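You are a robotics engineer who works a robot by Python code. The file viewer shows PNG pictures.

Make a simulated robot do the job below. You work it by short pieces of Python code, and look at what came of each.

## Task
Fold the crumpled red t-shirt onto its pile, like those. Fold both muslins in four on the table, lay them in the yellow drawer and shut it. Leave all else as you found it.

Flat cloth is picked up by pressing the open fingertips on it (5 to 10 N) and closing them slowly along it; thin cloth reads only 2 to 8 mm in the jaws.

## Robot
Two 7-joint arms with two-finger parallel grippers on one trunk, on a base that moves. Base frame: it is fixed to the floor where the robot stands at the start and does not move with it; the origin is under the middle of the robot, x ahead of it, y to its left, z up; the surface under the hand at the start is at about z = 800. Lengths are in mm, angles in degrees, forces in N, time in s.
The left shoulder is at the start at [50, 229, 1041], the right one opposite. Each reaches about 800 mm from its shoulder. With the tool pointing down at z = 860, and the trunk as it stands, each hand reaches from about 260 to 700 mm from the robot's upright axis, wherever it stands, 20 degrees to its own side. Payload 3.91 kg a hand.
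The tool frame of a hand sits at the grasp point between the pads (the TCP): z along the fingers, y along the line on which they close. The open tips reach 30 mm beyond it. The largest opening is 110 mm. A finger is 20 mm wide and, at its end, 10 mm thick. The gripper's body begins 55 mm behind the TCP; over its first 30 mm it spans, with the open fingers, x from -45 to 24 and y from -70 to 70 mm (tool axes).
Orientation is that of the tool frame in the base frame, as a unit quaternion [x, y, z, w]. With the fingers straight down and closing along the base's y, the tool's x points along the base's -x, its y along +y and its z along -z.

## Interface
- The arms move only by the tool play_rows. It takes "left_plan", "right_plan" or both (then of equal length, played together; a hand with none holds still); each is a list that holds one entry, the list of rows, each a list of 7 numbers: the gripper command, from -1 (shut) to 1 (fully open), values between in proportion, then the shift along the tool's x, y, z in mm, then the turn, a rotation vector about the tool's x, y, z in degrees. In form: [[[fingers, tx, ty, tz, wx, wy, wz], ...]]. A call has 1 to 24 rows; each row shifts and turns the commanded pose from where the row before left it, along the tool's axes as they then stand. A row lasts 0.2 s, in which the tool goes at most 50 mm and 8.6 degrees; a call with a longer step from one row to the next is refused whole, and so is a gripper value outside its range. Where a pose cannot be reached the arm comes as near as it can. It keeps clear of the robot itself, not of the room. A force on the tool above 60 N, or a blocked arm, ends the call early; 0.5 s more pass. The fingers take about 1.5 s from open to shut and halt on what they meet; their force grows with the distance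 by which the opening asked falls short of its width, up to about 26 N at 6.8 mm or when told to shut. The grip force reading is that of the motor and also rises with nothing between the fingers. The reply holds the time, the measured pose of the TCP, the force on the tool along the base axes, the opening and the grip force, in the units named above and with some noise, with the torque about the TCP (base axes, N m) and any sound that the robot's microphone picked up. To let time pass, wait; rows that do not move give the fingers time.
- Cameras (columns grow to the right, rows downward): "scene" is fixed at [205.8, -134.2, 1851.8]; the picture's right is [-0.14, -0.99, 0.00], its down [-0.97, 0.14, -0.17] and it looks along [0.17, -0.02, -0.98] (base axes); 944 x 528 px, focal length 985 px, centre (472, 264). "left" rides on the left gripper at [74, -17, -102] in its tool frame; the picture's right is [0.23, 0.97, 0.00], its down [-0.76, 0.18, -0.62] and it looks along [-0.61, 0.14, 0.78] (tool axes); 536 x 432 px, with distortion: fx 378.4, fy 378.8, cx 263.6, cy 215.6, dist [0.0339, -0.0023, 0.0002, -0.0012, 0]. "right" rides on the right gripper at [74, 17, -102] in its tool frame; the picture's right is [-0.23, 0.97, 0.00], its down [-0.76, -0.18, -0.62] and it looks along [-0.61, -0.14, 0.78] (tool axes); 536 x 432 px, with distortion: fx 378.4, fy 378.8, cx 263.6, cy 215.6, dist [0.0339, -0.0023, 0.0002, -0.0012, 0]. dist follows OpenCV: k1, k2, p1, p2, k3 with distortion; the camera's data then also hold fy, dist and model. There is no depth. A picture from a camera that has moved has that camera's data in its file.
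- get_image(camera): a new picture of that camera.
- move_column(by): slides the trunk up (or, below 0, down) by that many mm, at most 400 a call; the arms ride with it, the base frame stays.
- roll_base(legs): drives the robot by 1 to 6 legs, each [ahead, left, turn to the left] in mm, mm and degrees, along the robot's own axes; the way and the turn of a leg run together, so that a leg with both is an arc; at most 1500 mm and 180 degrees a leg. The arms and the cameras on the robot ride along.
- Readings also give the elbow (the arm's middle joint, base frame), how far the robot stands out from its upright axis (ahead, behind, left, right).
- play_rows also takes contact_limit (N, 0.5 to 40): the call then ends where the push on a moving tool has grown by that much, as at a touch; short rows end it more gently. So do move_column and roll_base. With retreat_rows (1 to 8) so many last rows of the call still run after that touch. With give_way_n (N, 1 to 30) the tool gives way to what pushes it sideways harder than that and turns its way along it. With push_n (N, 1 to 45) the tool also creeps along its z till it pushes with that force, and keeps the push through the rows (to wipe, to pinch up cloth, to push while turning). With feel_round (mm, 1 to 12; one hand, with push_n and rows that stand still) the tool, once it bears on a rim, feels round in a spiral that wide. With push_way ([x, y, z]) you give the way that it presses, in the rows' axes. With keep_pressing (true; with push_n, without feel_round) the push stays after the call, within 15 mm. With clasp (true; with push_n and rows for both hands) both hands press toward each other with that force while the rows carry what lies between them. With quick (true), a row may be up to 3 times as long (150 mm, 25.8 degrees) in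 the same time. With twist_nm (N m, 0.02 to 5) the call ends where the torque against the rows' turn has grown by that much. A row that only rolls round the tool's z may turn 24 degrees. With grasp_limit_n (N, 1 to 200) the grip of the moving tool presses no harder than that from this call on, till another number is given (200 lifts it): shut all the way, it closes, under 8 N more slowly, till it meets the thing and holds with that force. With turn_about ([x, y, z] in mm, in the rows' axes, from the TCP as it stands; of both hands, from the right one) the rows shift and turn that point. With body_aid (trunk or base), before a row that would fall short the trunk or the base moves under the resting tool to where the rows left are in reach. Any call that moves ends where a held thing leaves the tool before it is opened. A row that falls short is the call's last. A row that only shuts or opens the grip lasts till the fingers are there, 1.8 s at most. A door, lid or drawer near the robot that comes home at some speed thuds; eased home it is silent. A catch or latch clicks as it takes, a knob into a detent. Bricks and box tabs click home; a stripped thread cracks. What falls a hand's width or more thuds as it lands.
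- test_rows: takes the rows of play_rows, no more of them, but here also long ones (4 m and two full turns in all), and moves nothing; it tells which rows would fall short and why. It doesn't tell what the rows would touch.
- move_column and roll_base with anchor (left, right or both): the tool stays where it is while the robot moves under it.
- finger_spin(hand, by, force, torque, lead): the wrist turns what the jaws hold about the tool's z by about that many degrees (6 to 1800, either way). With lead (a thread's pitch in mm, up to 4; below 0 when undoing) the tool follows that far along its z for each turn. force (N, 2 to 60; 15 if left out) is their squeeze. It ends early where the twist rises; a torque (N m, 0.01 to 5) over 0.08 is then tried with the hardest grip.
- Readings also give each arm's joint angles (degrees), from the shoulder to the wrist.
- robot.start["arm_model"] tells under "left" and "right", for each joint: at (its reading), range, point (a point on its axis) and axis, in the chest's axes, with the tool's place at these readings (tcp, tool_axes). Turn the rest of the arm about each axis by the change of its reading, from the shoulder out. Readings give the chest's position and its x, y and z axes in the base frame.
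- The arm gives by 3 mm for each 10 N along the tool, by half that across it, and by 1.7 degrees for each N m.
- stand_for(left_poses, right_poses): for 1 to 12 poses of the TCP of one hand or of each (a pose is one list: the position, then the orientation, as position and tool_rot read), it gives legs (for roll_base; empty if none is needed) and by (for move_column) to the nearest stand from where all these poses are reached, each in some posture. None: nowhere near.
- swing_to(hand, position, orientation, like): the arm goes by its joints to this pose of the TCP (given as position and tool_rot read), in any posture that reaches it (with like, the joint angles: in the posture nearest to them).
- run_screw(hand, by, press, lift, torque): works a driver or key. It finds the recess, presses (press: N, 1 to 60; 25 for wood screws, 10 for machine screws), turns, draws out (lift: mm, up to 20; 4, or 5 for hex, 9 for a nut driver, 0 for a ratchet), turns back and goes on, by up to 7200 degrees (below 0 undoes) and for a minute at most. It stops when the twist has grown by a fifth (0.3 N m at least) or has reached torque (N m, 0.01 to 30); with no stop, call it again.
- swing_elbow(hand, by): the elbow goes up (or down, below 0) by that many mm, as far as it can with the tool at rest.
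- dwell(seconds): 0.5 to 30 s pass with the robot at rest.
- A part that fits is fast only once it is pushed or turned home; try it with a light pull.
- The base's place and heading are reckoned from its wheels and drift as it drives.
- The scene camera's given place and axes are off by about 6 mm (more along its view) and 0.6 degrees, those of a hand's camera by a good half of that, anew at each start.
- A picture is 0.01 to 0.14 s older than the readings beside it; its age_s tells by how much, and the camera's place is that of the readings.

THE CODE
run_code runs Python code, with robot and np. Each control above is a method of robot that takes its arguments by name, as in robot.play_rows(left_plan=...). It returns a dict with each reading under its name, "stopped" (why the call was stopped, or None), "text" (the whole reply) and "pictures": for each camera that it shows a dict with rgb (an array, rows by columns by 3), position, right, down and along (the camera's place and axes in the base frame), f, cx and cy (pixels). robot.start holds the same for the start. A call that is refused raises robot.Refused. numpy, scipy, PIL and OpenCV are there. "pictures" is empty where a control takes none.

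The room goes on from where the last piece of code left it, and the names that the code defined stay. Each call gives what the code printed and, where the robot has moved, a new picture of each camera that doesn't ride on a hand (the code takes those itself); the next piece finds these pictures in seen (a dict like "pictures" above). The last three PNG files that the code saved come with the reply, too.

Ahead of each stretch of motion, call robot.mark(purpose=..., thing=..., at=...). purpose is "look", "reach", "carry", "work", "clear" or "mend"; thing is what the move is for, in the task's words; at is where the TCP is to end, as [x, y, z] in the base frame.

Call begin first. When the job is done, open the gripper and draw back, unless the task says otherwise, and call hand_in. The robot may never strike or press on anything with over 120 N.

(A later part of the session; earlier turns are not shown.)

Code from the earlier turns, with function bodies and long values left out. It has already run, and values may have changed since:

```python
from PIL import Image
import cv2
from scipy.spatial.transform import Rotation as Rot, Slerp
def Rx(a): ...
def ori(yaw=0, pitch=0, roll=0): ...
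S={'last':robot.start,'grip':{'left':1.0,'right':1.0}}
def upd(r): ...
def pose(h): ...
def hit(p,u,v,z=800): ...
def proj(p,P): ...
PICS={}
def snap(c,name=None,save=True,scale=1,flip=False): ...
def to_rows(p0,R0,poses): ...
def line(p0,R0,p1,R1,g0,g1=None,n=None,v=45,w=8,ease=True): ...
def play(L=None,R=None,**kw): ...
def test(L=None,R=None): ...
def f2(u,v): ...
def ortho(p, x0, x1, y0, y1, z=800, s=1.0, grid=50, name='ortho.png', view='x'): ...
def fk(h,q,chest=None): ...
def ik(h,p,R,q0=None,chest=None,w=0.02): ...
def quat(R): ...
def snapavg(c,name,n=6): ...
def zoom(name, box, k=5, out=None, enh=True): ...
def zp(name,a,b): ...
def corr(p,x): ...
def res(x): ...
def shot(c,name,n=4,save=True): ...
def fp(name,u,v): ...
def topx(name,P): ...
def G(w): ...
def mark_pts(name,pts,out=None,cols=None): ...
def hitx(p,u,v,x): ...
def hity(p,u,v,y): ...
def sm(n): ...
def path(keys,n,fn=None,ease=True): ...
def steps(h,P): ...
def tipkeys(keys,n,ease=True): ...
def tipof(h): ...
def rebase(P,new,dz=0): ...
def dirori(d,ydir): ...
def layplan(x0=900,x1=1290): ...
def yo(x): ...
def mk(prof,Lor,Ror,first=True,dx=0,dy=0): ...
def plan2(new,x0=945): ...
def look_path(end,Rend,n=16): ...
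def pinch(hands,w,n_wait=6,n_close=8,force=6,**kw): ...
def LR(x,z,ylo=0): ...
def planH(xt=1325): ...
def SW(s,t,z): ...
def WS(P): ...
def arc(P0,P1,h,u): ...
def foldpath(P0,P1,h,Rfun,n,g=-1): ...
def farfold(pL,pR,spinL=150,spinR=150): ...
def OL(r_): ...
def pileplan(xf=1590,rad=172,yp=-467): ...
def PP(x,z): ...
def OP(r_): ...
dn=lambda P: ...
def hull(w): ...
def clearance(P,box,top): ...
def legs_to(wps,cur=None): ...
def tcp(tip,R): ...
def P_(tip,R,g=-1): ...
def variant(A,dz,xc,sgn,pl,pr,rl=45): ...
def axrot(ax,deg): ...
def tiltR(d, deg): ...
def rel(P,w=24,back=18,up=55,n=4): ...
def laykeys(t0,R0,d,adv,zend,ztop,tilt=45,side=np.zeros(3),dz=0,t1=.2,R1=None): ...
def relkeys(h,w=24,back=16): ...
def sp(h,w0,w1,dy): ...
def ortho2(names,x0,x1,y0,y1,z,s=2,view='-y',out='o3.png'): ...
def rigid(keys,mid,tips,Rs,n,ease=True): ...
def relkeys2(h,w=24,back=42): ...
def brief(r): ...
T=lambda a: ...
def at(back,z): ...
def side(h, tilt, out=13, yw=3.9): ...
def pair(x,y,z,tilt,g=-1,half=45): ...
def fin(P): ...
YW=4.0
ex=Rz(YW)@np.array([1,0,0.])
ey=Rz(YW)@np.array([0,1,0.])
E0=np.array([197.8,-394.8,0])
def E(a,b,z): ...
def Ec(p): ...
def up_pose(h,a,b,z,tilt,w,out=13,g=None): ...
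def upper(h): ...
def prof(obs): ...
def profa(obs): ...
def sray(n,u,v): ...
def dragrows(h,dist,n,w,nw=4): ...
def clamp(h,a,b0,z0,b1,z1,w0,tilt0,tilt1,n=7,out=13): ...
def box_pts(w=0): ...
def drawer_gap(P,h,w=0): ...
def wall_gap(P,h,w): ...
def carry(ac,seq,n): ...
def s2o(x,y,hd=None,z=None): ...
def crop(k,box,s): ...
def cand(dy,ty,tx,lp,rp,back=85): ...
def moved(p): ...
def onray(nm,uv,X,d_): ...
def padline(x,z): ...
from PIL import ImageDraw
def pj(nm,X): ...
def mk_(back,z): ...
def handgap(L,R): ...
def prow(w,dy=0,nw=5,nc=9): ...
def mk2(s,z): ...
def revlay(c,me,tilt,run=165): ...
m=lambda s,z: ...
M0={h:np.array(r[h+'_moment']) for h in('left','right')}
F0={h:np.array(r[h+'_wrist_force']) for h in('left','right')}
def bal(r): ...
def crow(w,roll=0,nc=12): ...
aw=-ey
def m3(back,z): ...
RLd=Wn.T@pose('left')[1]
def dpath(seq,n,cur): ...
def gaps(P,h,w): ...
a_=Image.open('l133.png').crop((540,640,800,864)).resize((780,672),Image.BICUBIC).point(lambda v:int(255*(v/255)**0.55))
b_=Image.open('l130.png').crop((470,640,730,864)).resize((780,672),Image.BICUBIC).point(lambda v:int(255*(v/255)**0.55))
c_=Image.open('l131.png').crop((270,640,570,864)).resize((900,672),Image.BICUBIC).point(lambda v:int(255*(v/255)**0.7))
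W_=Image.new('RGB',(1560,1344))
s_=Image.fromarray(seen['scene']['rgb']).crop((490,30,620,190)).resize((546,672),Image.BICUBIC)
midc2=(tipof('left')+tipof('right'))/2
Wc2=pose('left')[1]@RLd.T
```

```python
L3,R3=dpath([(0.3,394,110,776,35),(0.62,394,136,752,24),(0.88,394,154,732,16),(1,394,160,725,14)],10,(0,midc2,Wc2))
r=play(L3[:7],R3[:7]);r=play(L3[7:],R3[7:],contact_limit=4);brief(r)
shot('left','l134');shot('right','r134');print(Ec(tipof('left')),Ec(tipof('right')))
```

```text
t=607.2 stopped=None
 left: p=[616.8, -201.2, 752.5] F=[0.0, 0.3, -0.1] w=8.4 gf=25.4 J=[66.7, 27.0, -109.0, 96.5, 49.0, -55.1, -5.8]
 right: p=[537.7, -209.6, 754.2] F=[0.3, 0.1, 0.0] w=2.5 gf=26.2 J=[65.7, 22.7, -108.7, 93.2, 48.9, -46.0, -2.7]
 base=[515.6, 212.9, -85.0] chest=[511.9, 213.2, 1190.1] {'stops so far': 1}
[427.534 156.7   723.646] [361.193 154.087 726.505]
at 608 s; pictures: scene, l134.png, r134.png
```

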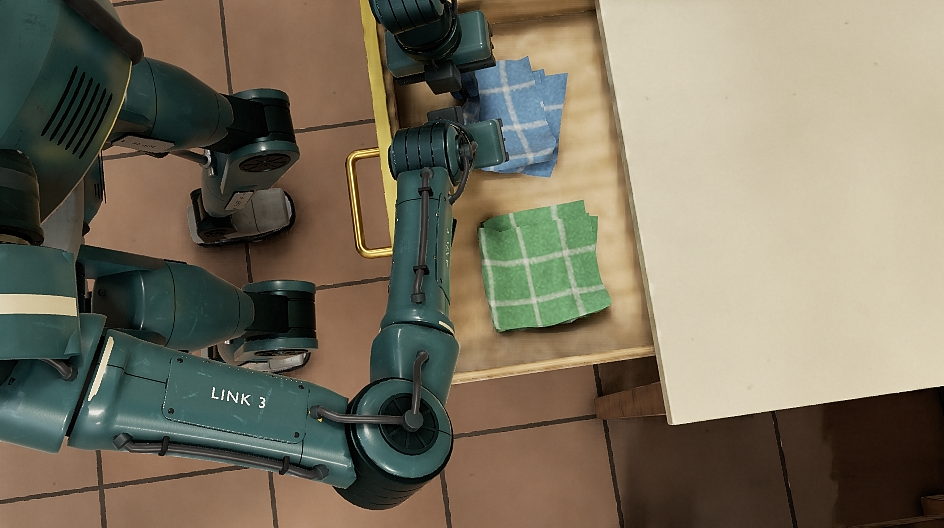

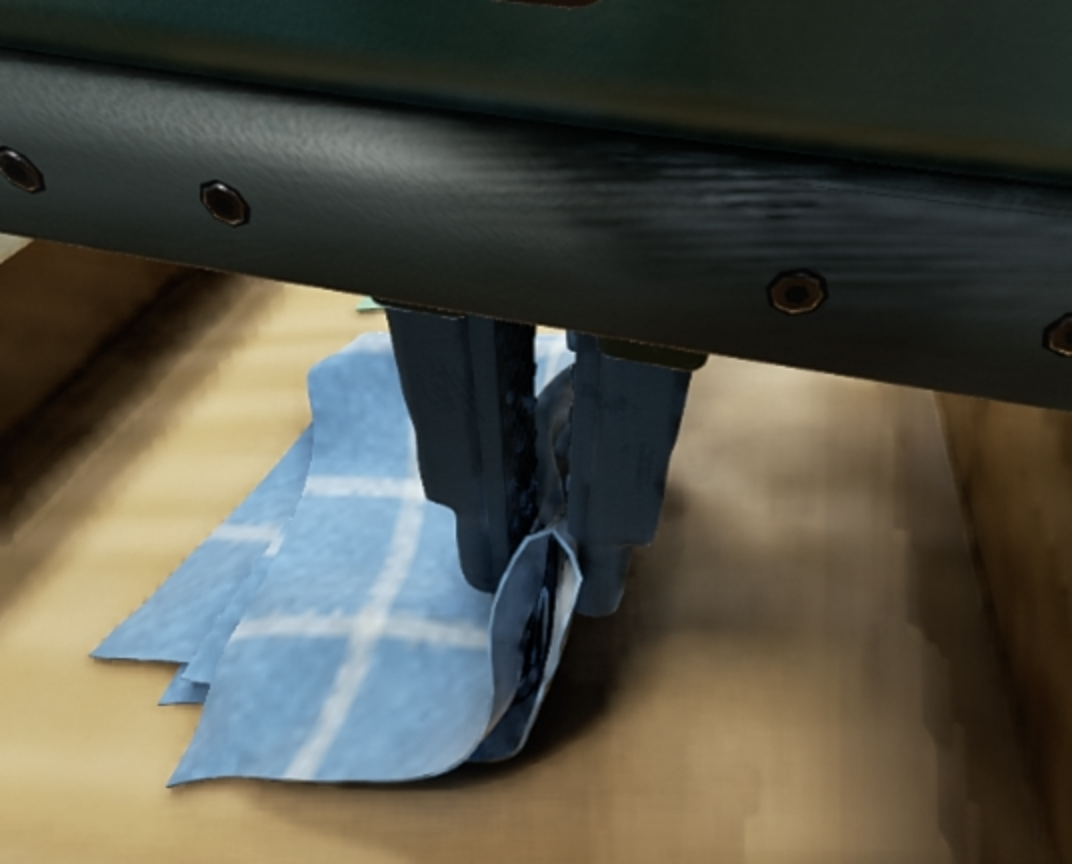

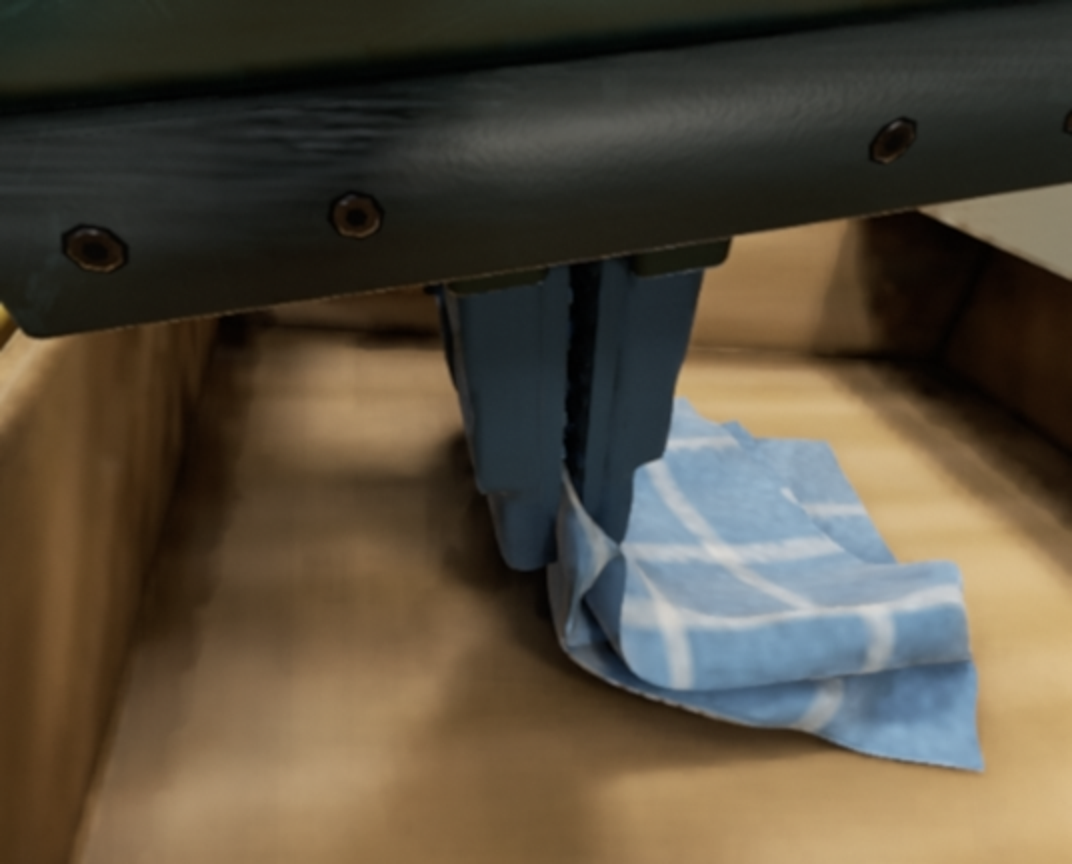

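```python
def relpath(h,sg):
    t0=tipof(h);R0=pose(h)[1];e0=Ec(t0)
    K=[(0,t0,R0,G(30)),(0.25,E(e0[0],e0[1]+6,e0[2]+14),R0,G(32)),(0.5,E(e0[0]+sg*2,e0[1]+15,e0[2]+36),R0,G(34)),(1,E(e0[0]+sg*12,e0[1]+22,e0[2]+105),tiltR(aw,4)@R0,G(40))]
    return [P_(t0,R0,G(30))]+tipkeys(K,8)
L=relpath('left',1);R=relpath('right',-1)
print(test(L,R));print(np.hstack([gaps(L,'left',34),gaps(R,'right',34)])[:,[0,1,3,4,7]].T)
robot.mark(purpose='clear',thing='blue muslin',at=[float(v) for v in L[-1][0]])
r=play(L,R);brief(r)
r=upd(robot.dwell(seconds=0.5))
shot('left','l135');shot('right','r135');shot('scene','s135',save=False)
Image.fromarray(PICS['s135']['rgb']).crop((400,0,680,350)).resize((840,1050),Image.BICUBIC).save('z.png')
```

```text
every row is in reach
[[ 17  20  27  29  25  30  35  48  57]
 [ 49  52  59  65  72  72  73  78  82]
 [ 21  24  31  42  57  74  95 114 124]
 [ 13  15  23  27  23  29  35  48  57]
 [ 22  25  32  43  58  75  96 115 125]]
t=612.8 stopped=None
 left: p=[626.9, -176.3, 857.1] F=[-0.1, 0.1, 0.0] w=38.9 gf=0.2 J=[76.4, 35.2, -106.1, 117.2, 49.8, -66.2, 0.5]
 right: p=[522.8, -186.7, 859.1] F=[0.2, 0.4, -0.2] w=40.5 gf=0.1 J=[74.3, 30.7, -104.5, 114.4, 47.8, -58.5, 4.3]
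 base=[515.5, 212.9, -85.0] chest=[511.7, 213.1, 1191.4] {'stops so far': 1}
at 613 s; pictures: scene, l135.png, r135.png, z.png
```

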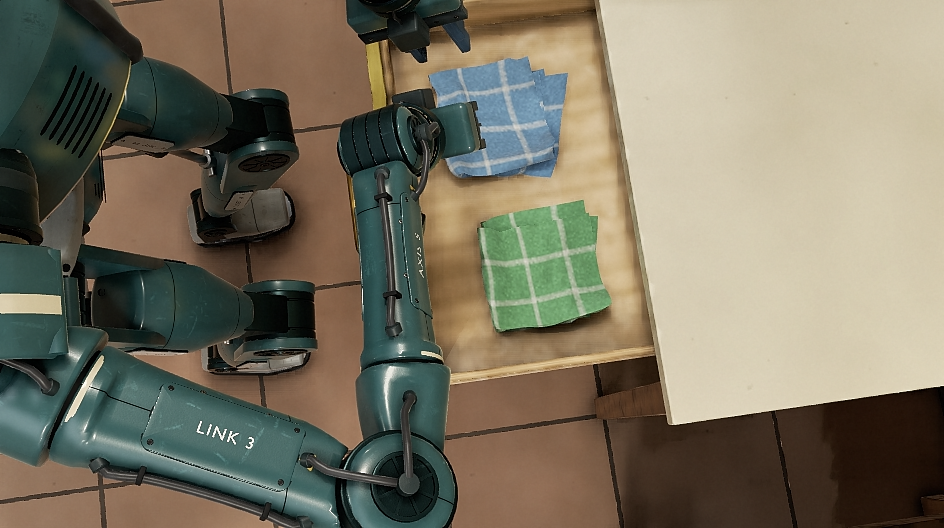

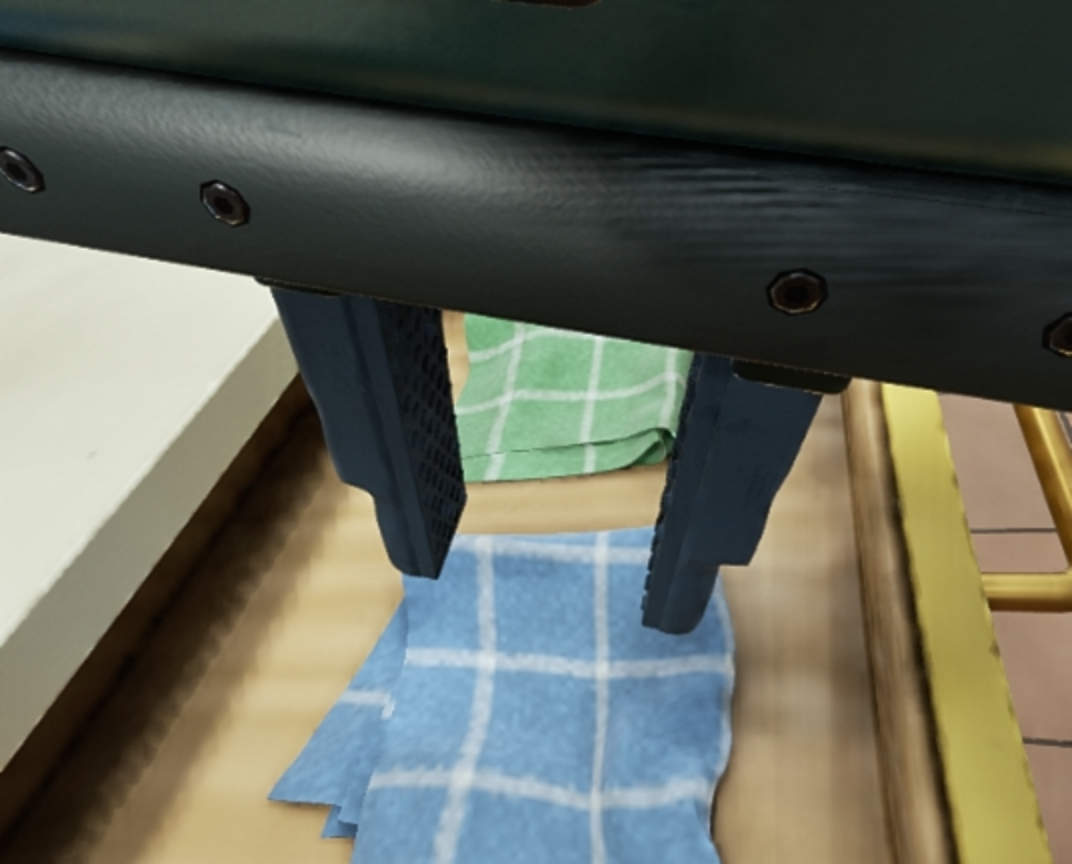

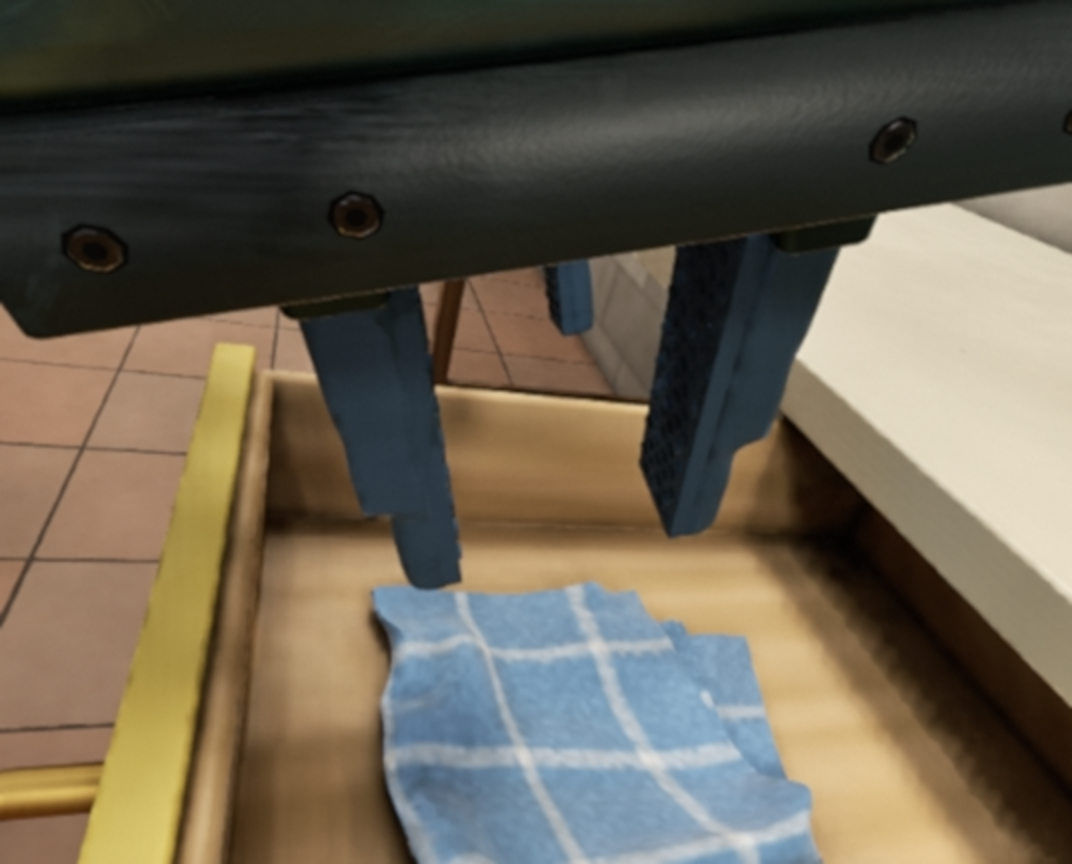

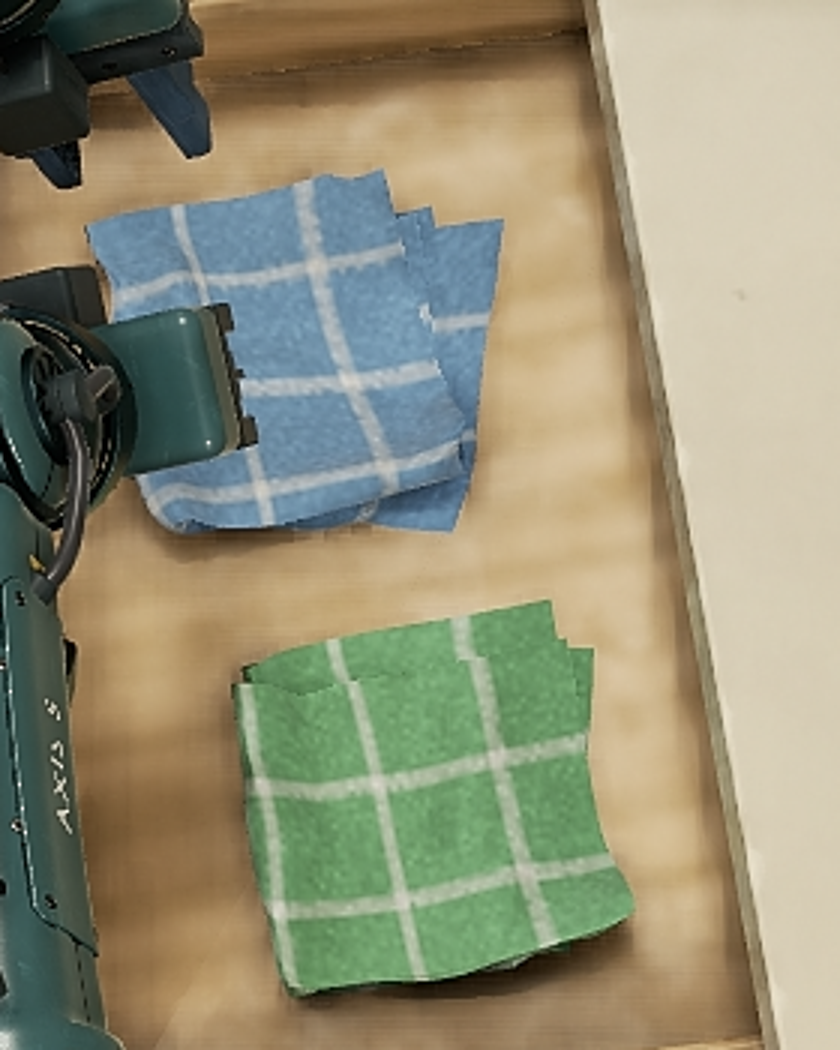

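```python
P={}
for nm,lab,uv,z_ in [('l135','B',(268,798),697),('l135','A',(321,836),697),('l135','C',(338,818),699),('l135','Bside',(335,803),697),('l135','Dhem',(352,862),701),('l135','Dhem2',(372,780),702),
   ('r135','B',(746,637),697),('r135','A',(682,622),697),('r135','D',(636,592),699),('r135','Dside',(590,583),703),('r135','Dside2',(520,594),700),('r135','Dside3',(460,591),702),('r135','crease end',(374,590),706)]:
    P[nm+lab]=hit(*fp(nm,*uv),z=z_);print(nm,lab,np.round(Ec(P[nm+lab]),1))
sp_=PICS['s135']
Sx={}
for lab,uv in dict(B=(503,220),A=(430,207),C=(420,225),D=(383,170),Dside=(325,174),Dside2=(250,195),Dside3=(180,205),crease=(87,228),Aside=(398,213),bend=(455,531),tend=(462,470),cend=(170,528)).items():
    X=hit(sp_,400+uv[0]/3-0.33,uv[1]/3-0.33,z=699);Sx[lab]=X
off=Sx['B']
ref=Ec(P['l135B'])
for lab,X in Sx.items(): print('scene',lab,np.round((X-off)[:2]+ref[:2],1))
```

```text
l135 B [444.1  33.3 697. ]
l135 A [453.7  61.2 697. ]
l135 C [448.1  66.3 699. ]
l135 Bside [442.8  61.3 697. ]
l135 Dhem [461.   79.1 701. ]
l135 Dhem2 [435.6  75.5 702. ]
r135 B [443.4  27.  697. ]
r135 A [451.9  55.7 697. ]
r135 D [468.   73.4 699. ]
r135 Dside [468.8  97.  703. ]
r135 Dside2 [463.9 130.  700. ]
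r135 Dside3 [462.8 156.8 702. ]
r135 crease end [458.2 192.7 706. ]
scene B [444.1  33.3]
scene A [453.9  62. ]
scene C [446.8  67.3]
scene D [472.4  78.7]
scene Dside [474.1 102.6]
scene Dside2 [469.5 134.4]
scene Dside3 [469.2 163.5]
scene crease [464.8 202.6]
scene Aside [453.2  75.4]
scene bend [317.   73.1]
scene tend [341.7  66.4]
scene cend [334.4 186.5]
at 613 s; pictures: none, as the robot has not moved
```

```python
Rs_=ori(YW-19.4,31)
tipS=E(457.2,67.1,708)
tl=tipof('left');tr=tipof('right')
L=tipkeys([(0,tl,pose('left')[1],G(40)),(1,E(610,205,925),side('left',15,10,YW),G(40))],10)
hov=tipS+[0,0,32]
R=tipkeys([(0,tr,pose('right')[1],G(40)),(0.55,E(410,115,800),ori(YW-12,27),G(66)),(1,hov,Rs_,G(66))],10)
Rend=[P_(tipS-[0,0,7],Rs_,G(66)),P_(tipS-[0,0,7]-Rs_[:,1]*17,Rs_,G(32))]
print(test(L+L[-1:]*2,R+Rend),steps('left',L),steps('right',R));print(handgap(L,R))
print(gaps(R+Rend,'right',66).T, gaps(Rend[1:],'right',32))
```

```text
every row is in reach (np.float64(23.7), np.float64(0.4)) (np.float64(24.2), np.float64(4.9))
[45, 51, 64, 79, 96, 101, 114, 133, 152, 161]
[[ 48  51  55  61  69  78  86  87  85  85  77  93]
 [159 147 132 116 100  84  66  51  40  34  34  40]
 [142 130 115 100  84  71  58  45  36  31  23   7]
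 [120 119 115 110 103  94  80  63  48  40   1   1]] [[93 46  7  1]]
at 613 s; pictures: scene
```

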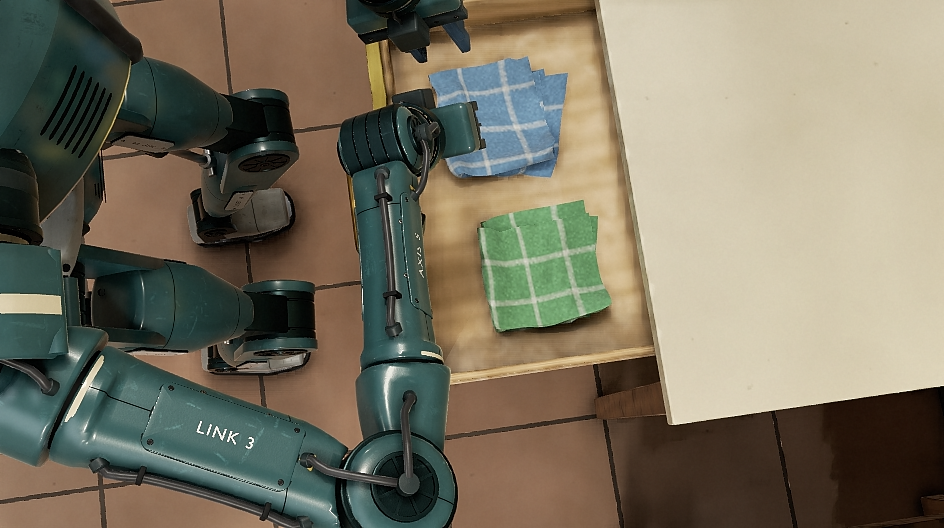

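```python
Rs_=ori(YW-19.4,34)
hov=tipS+[0,0,24]
R=tipkeys([(0,tr,pose('right')[1],G(40)),(0.55,E(410,115,800),ori(YW-12,28),G(66)),(1,hov,Rs_,G(66))],10)
robot.mark(purpose='mend',thing='blue muslin (square up its corners)',at=[float(v) for v in R[-1][0]])
r=play(L,R);brief(r)
shot('right','r136');shot('scene','s136',save=False)
def orthoE(nm,a0,a1,b0,b1,z,s=5,out='o4.png',marks=()):
    aa,bb=np.meshgrid(np.arange(a1,a0,-1/s),np.arange(b0,b1,1/s))
    X=E0[None,None]+aa[...,None]*ex+bb[...,None]*ey;X[...,2]=z
    uv=np.array(proj(PICS[nm],X.reshape(-1,3))).reshape(aa.shape+(2,)).astype(np.float32)
    im=Image.fromarray(cv2.remap(PICS[nm]['rgb'],uv[...,0],uv[...,1],cv2.INTER_CUBIC));dr=ImageDraw.Draw(im)
    for a_ in range(int(np.ceil(a0/20)*20),int(a1),20):
        dr.text(((a1-a_)*s-9,2),str(a_),fill='yellow')
        for b_ in range(int(np.ceil(b0/20)*20),int(b1),20): dr.ellipse([(a1-a_)*s-1,(b_-b0)*s-1,(a1-a_)*s+1,(b_-b0)*s+1],fill='yellow')
    for b_ in range(int(np.ceil(b0/20)*20),int(b1),20): dr.text((2,(b_-b0)*s-5),str(b_),fill='yellow')
    for a_,b_ in marks: dr.ellipse([(a1-a_)*s-4,(b_-b0)*s-4,(a1-a_)*s+4,(b_-b0)*s+4],outline='red')
    im.save(out)
orthoE('r136',370,500,5,170,698,6,marks=[(461,104),(437,36)])
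```

```text
t=615.7 stopped=None
 left: p=[797.2, -139.1, 953.7] F=[-0.1, 0.2, -0.1] w=38.9 gf=0.1 J=[90.2, 74.8, -103.1, 131.0, 74.0, -63.5, -32.9]
 right: p=[633.0, -292.1, 757.1] F=[-0.2, 0.1, -0.2] w=66.8 gf=0.0 J=[59.5, 7.4, -94.7, 59.7, 77.9, -35.1, -18.9]
 base=[515.5, 212.9, -85.0] chest=[511.8, 213.1, 1191.8] {'stops so far': 1}
at 616 s; pictures: scene, r136.png, o4.png
```

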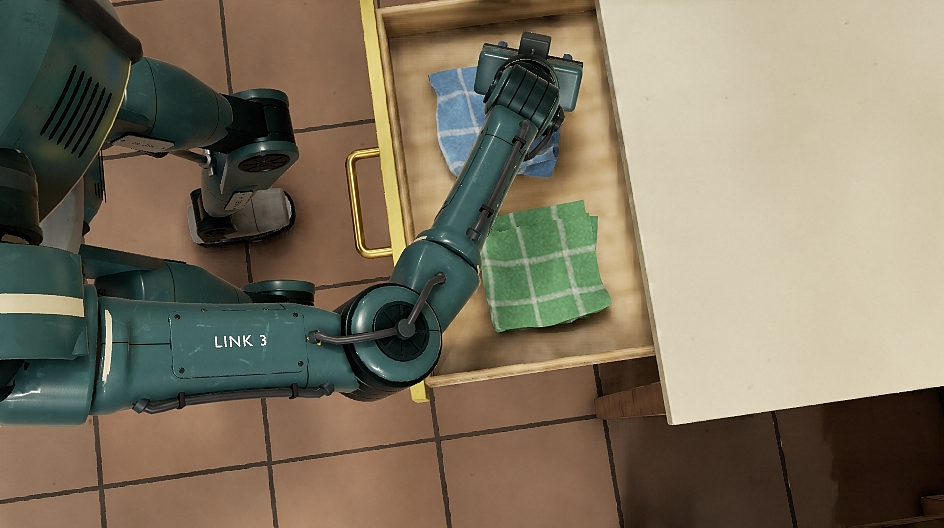

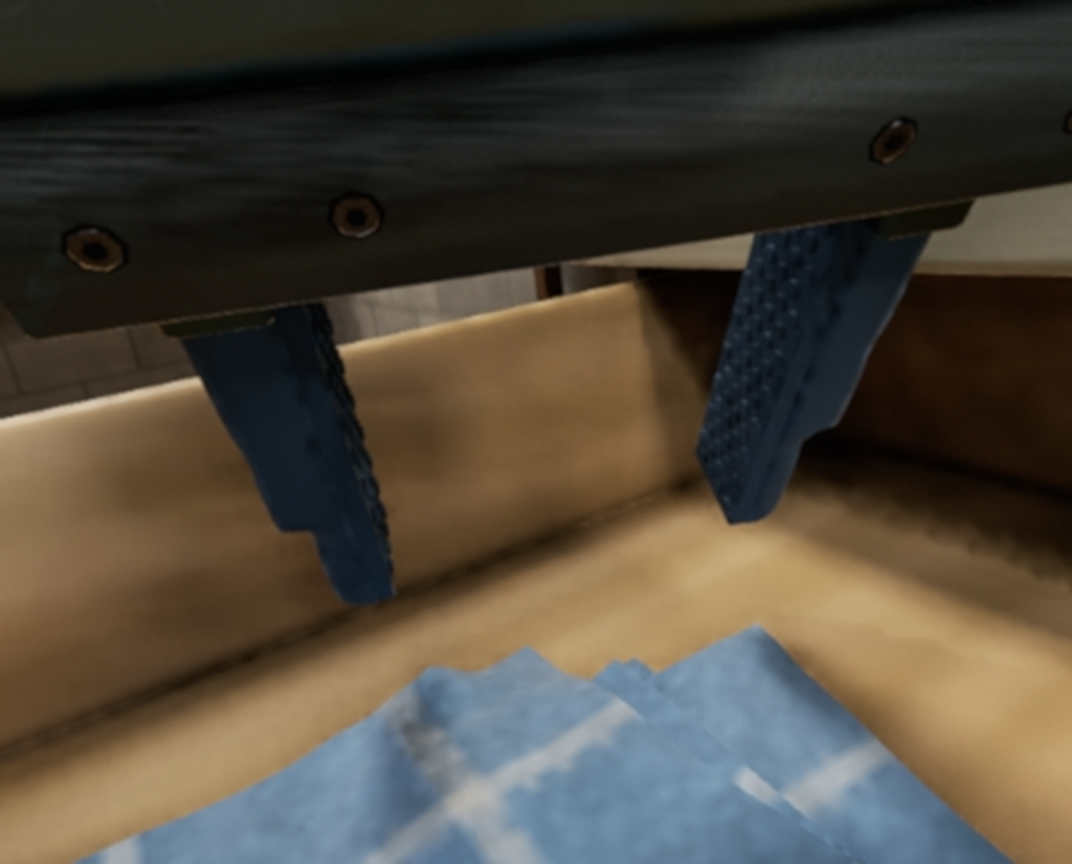

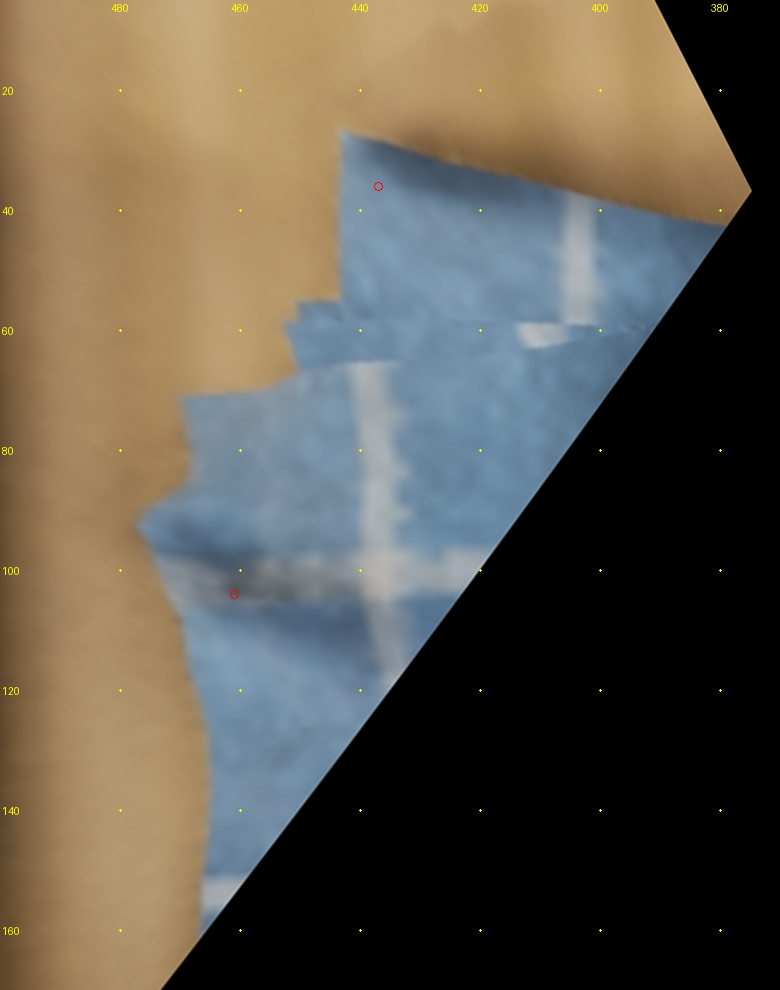

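```python
tr=tipof('right');t1=E(454.2,68.6,706)
R=tipkeys([(0,tr,pose('right')[1],G(66)),(1,t1,Rs_,G(66))],3)
robot.mark(purpose='mend',thing='blue muslin (square up its corners)',at=[float(v) for v in R[-1][0]])
r=play(None,R);brief(r)
M0['right']=np.array(r['right_moment']);F0['right']=np.array(r['right_wrist_force'])
r=upd(robot.play_rows(right_plan=[[[G(66),0,0,0,0,0,0]]*6],push_n=6));brief(r)
def bal1(r,h='right'):
    Rn=pose(h)[1];M=Rn.T@(np.array(r[h+'_moment'])-M0[h]);F=Rn.T@(np.array(r[h+'_wrist_force'])-F0[h])
    # about the level axis that lies across the jaws
    fw=np.cross(Rn[:,1],[0,0,1.]);Mw=np.array(r[h+'_moment'])-M0[h];Fw=np.array(r[h+'_wrist_force'])-F0[h]
    cpt=Rn@[10,0,30]/1000;Mc=Mw-np.cross(cpt,Fw)
    print('F',Fw,'centre of pressure along the jaws',round((Mc@fw)/Fw[2]*1000,1),'tip',Ec(tipof(h)),'roll',Rn[2,1])
bal1(r)
shot('right','r137')
```

```text
t=616.8 stopped=None
 left: p=[797.0, -139.0, 953.3] F=[-0.1, 0.2, 0.0] w=38.9 gf=0.1 J=[90.2, 74.7, -103.2, 131.0, 73.9, -63.6, -32.7]
 right: p=[630.3, -289.9, 731.5] F=[0.2, 0.2, 0.3] w=66.8 gf=0.1 J=[56.5, 5.9, -94.3, 55.3, 78.6, -33.0, -22.5]
 base=[515.6, 212.9, -85.0] chest=[511.7, 213.1, 1191.8] {'stops so far': 1}
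t=618.2 stopped=None
 left: p=[796.9, -138.8, 953.5] F=[-0.1, 0.1, 0.0] w=38.9 gf=0.1 J=[90.2, 74.7, -103.2, 131.0, 73.9, -63.6, -32.7]
 right: p=[635.7, -291.8, 724.9] F=[-0.9, 0.3, 4.5] w=63.8 gf=0.4 J=[55.6, 3.9, -93.5, 51.6, 80.1, -32.7, -25.4]
 base=[515.5, 212.9, -85.0] chest=[511.6, 213.5, 1191.9] {'left_mean force': [-0.06, 0.13, -0.06], 'right_mean force': [0.02, 0.01, 1.26], 'stops so far': 1}
F [-1.1  0.1  4.2] centre of pressure along the jaws 2.1 tip [459.926  66.491 700.115] roll -0.0023170847515231463
at 618 s; pictures: scene, r137.png
```

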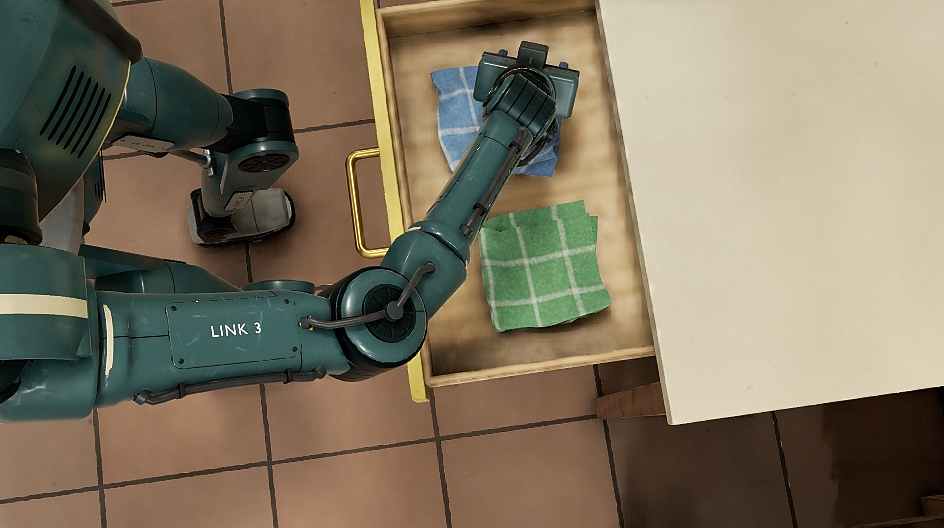

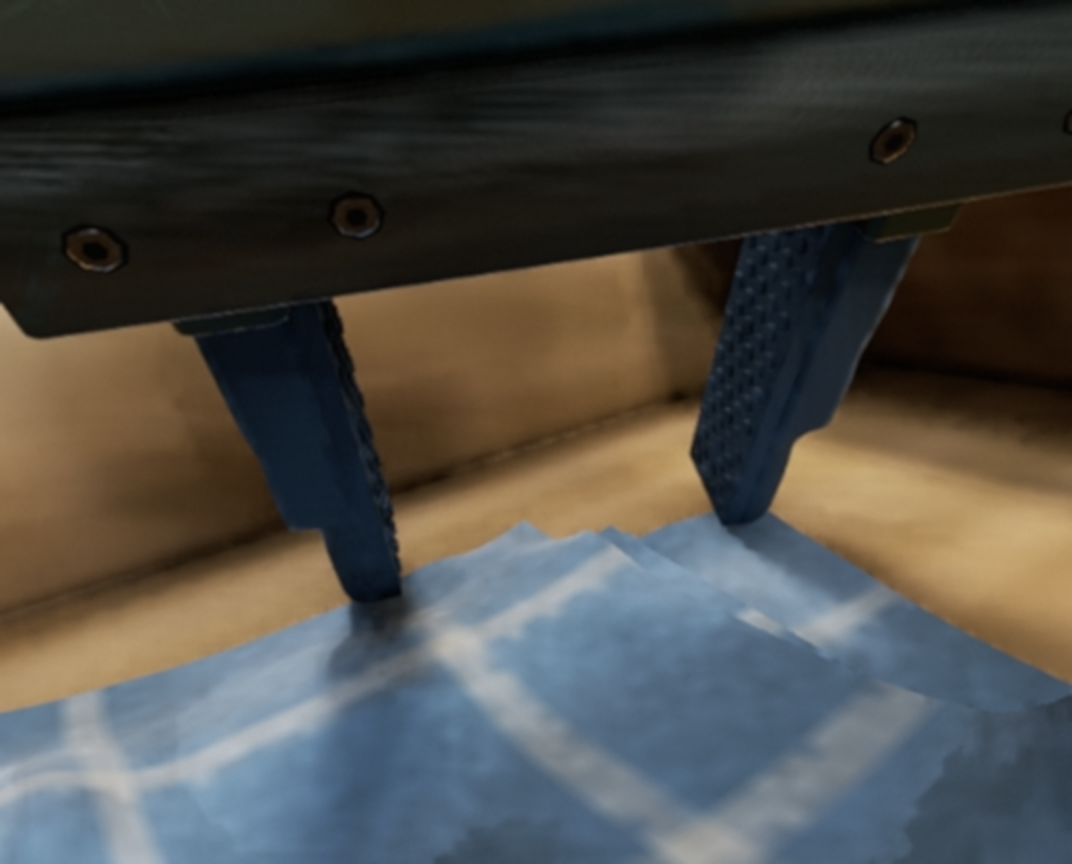

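```python
rows=[[float(G(64-26*(i+1)/7)),0,-13/7,0,0,0,0] for i in range(7)]
r=upd(robot.play_rows(right_plan=[rows],push_n=5));S['grip']['right']=G(38);brief(r);bal1(r)
shot('right','r138')
Image.fromarray(seen['scene']['rgb']).crop((400,0,680,350)).resize((840,1050),Image.BICUBIC) if False else None
```

```text
t=619.9 stopped=None
 left: p=[796.9, -138.6, 953.6] F=[-0.1, 0.3, -0.2] w=38.9 gf=0.1 J=[90.2, 74.7, -103.2, 131.0, 73.9, -63.6, -32.7]
 right: p=[633.5, -303.6, 725.0] F=[0.7, 1.8, 5.9] w=36.8 gf=0.1 J=[55.2, 2.5, -91.2, 47.4, 83.6, -33.8, -31.5]
 base=[515.6, 212.9, -85.0] chest=[511.4, 213.8, 1192.0] {'stops so far': 1}
F [0.5 1.6 5.6] centre of pressure along the jaws 2.9 tip [457.036  54.921 700.286] roll -0.0004162764075345965
at 620 s; pictures: scene, r138.png
```

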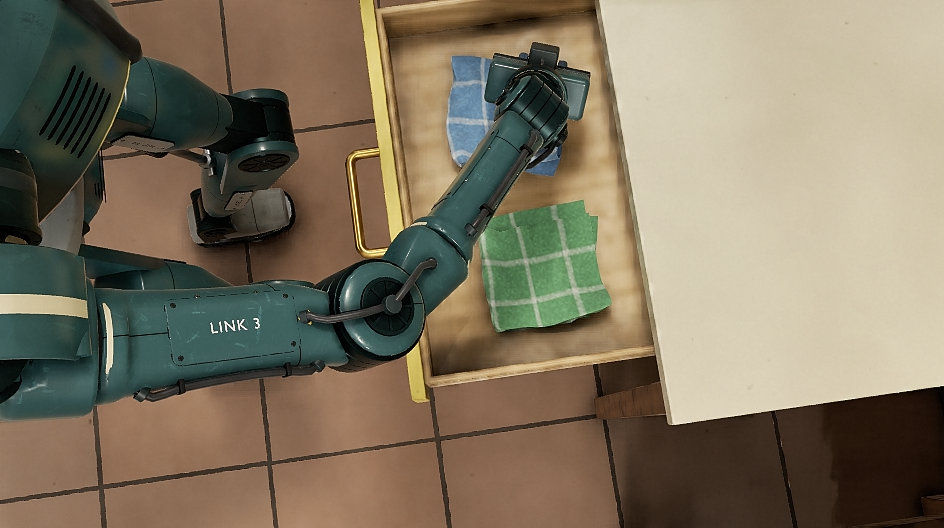

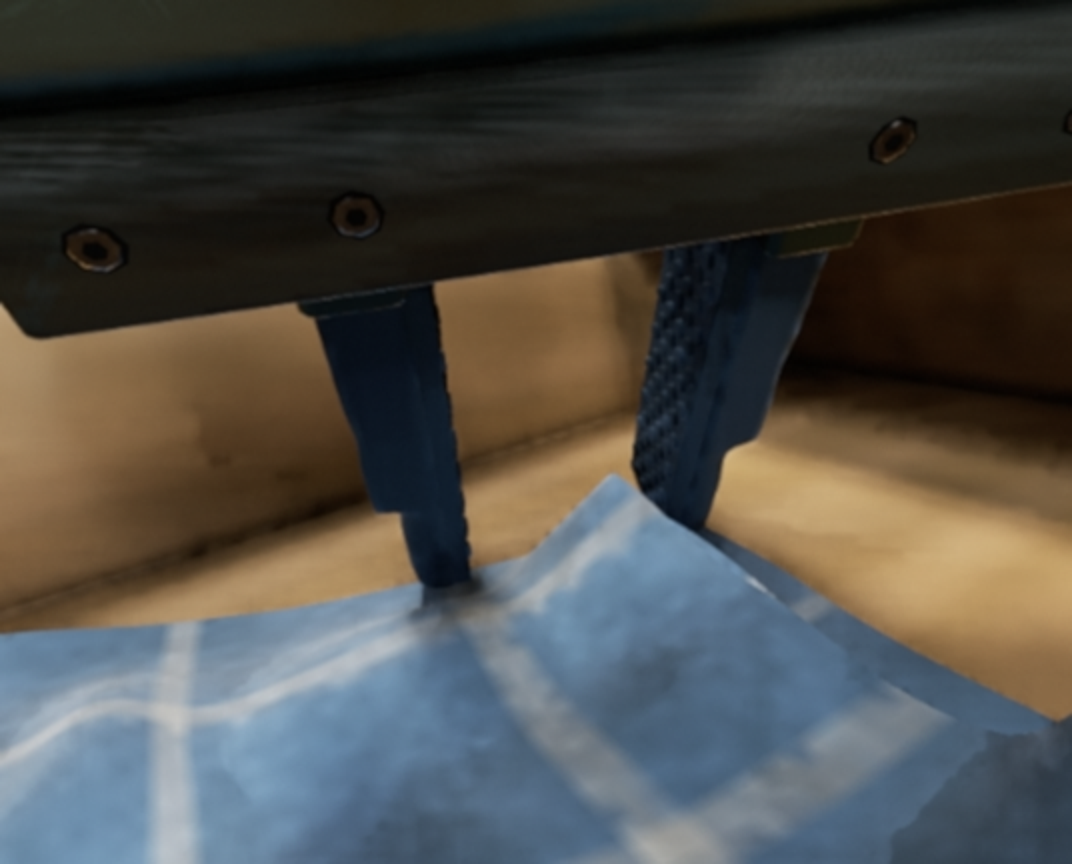

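```python
tr=tipof('right');e0=Ec(tr)
R=tipkeys([(0,tr,pose('right')[1],G(38)),(0.35,E(e0[0]-2,e0[1]+3,e0[2]+24),Rs_,G(38)),(1,E(e0[0]-35,e0[1]+45,e0[2]+70),ori(YW-19.4,24),G(60))],6)
print(gaps(R,'right',50).T)
robot.mark(purpose='clear',thing='blue muslin',at=[float(v) for v in R[-1][0]])
r=play(None,R);brief(r)
r=upd(robot.dwell(seconds=0.5))
shot('right','r139');shot('left','l139');shot('scene','s139',save=False)
orthoE('r139',330,500,5,210,699,5)
```

```text
[[87 87 88 85 84 84]
 [38 39 42 53 65 72]
 [13 15 27 47 62 70]
 [ 6 18 35 51 64 71]]
t=621.5 stopped=None
 left: p=[797.0, -139.0, 953.4] F=[-0.1, 0.0, -0.4] w=38.9 gf=0.1 J=[90.2, 74.7, -103.2, 131.0, 73.9, -63.6, -32.7]
 right: p=[599.6, -262.9, 795.7] F=[0.4, 0.3, 0.0] w=59.8 gf=0.0 J=[66.9, 13.3, -98.5, 76.4, 70.7, -48.6, -1.2]
 base=[515.6, 212.9, -85.0] chest=[511.5, 213.3, 1192.1] {'stops so far': 1}
at 622 s; pictures: scene, r139.png, l139.png, o4.png
```

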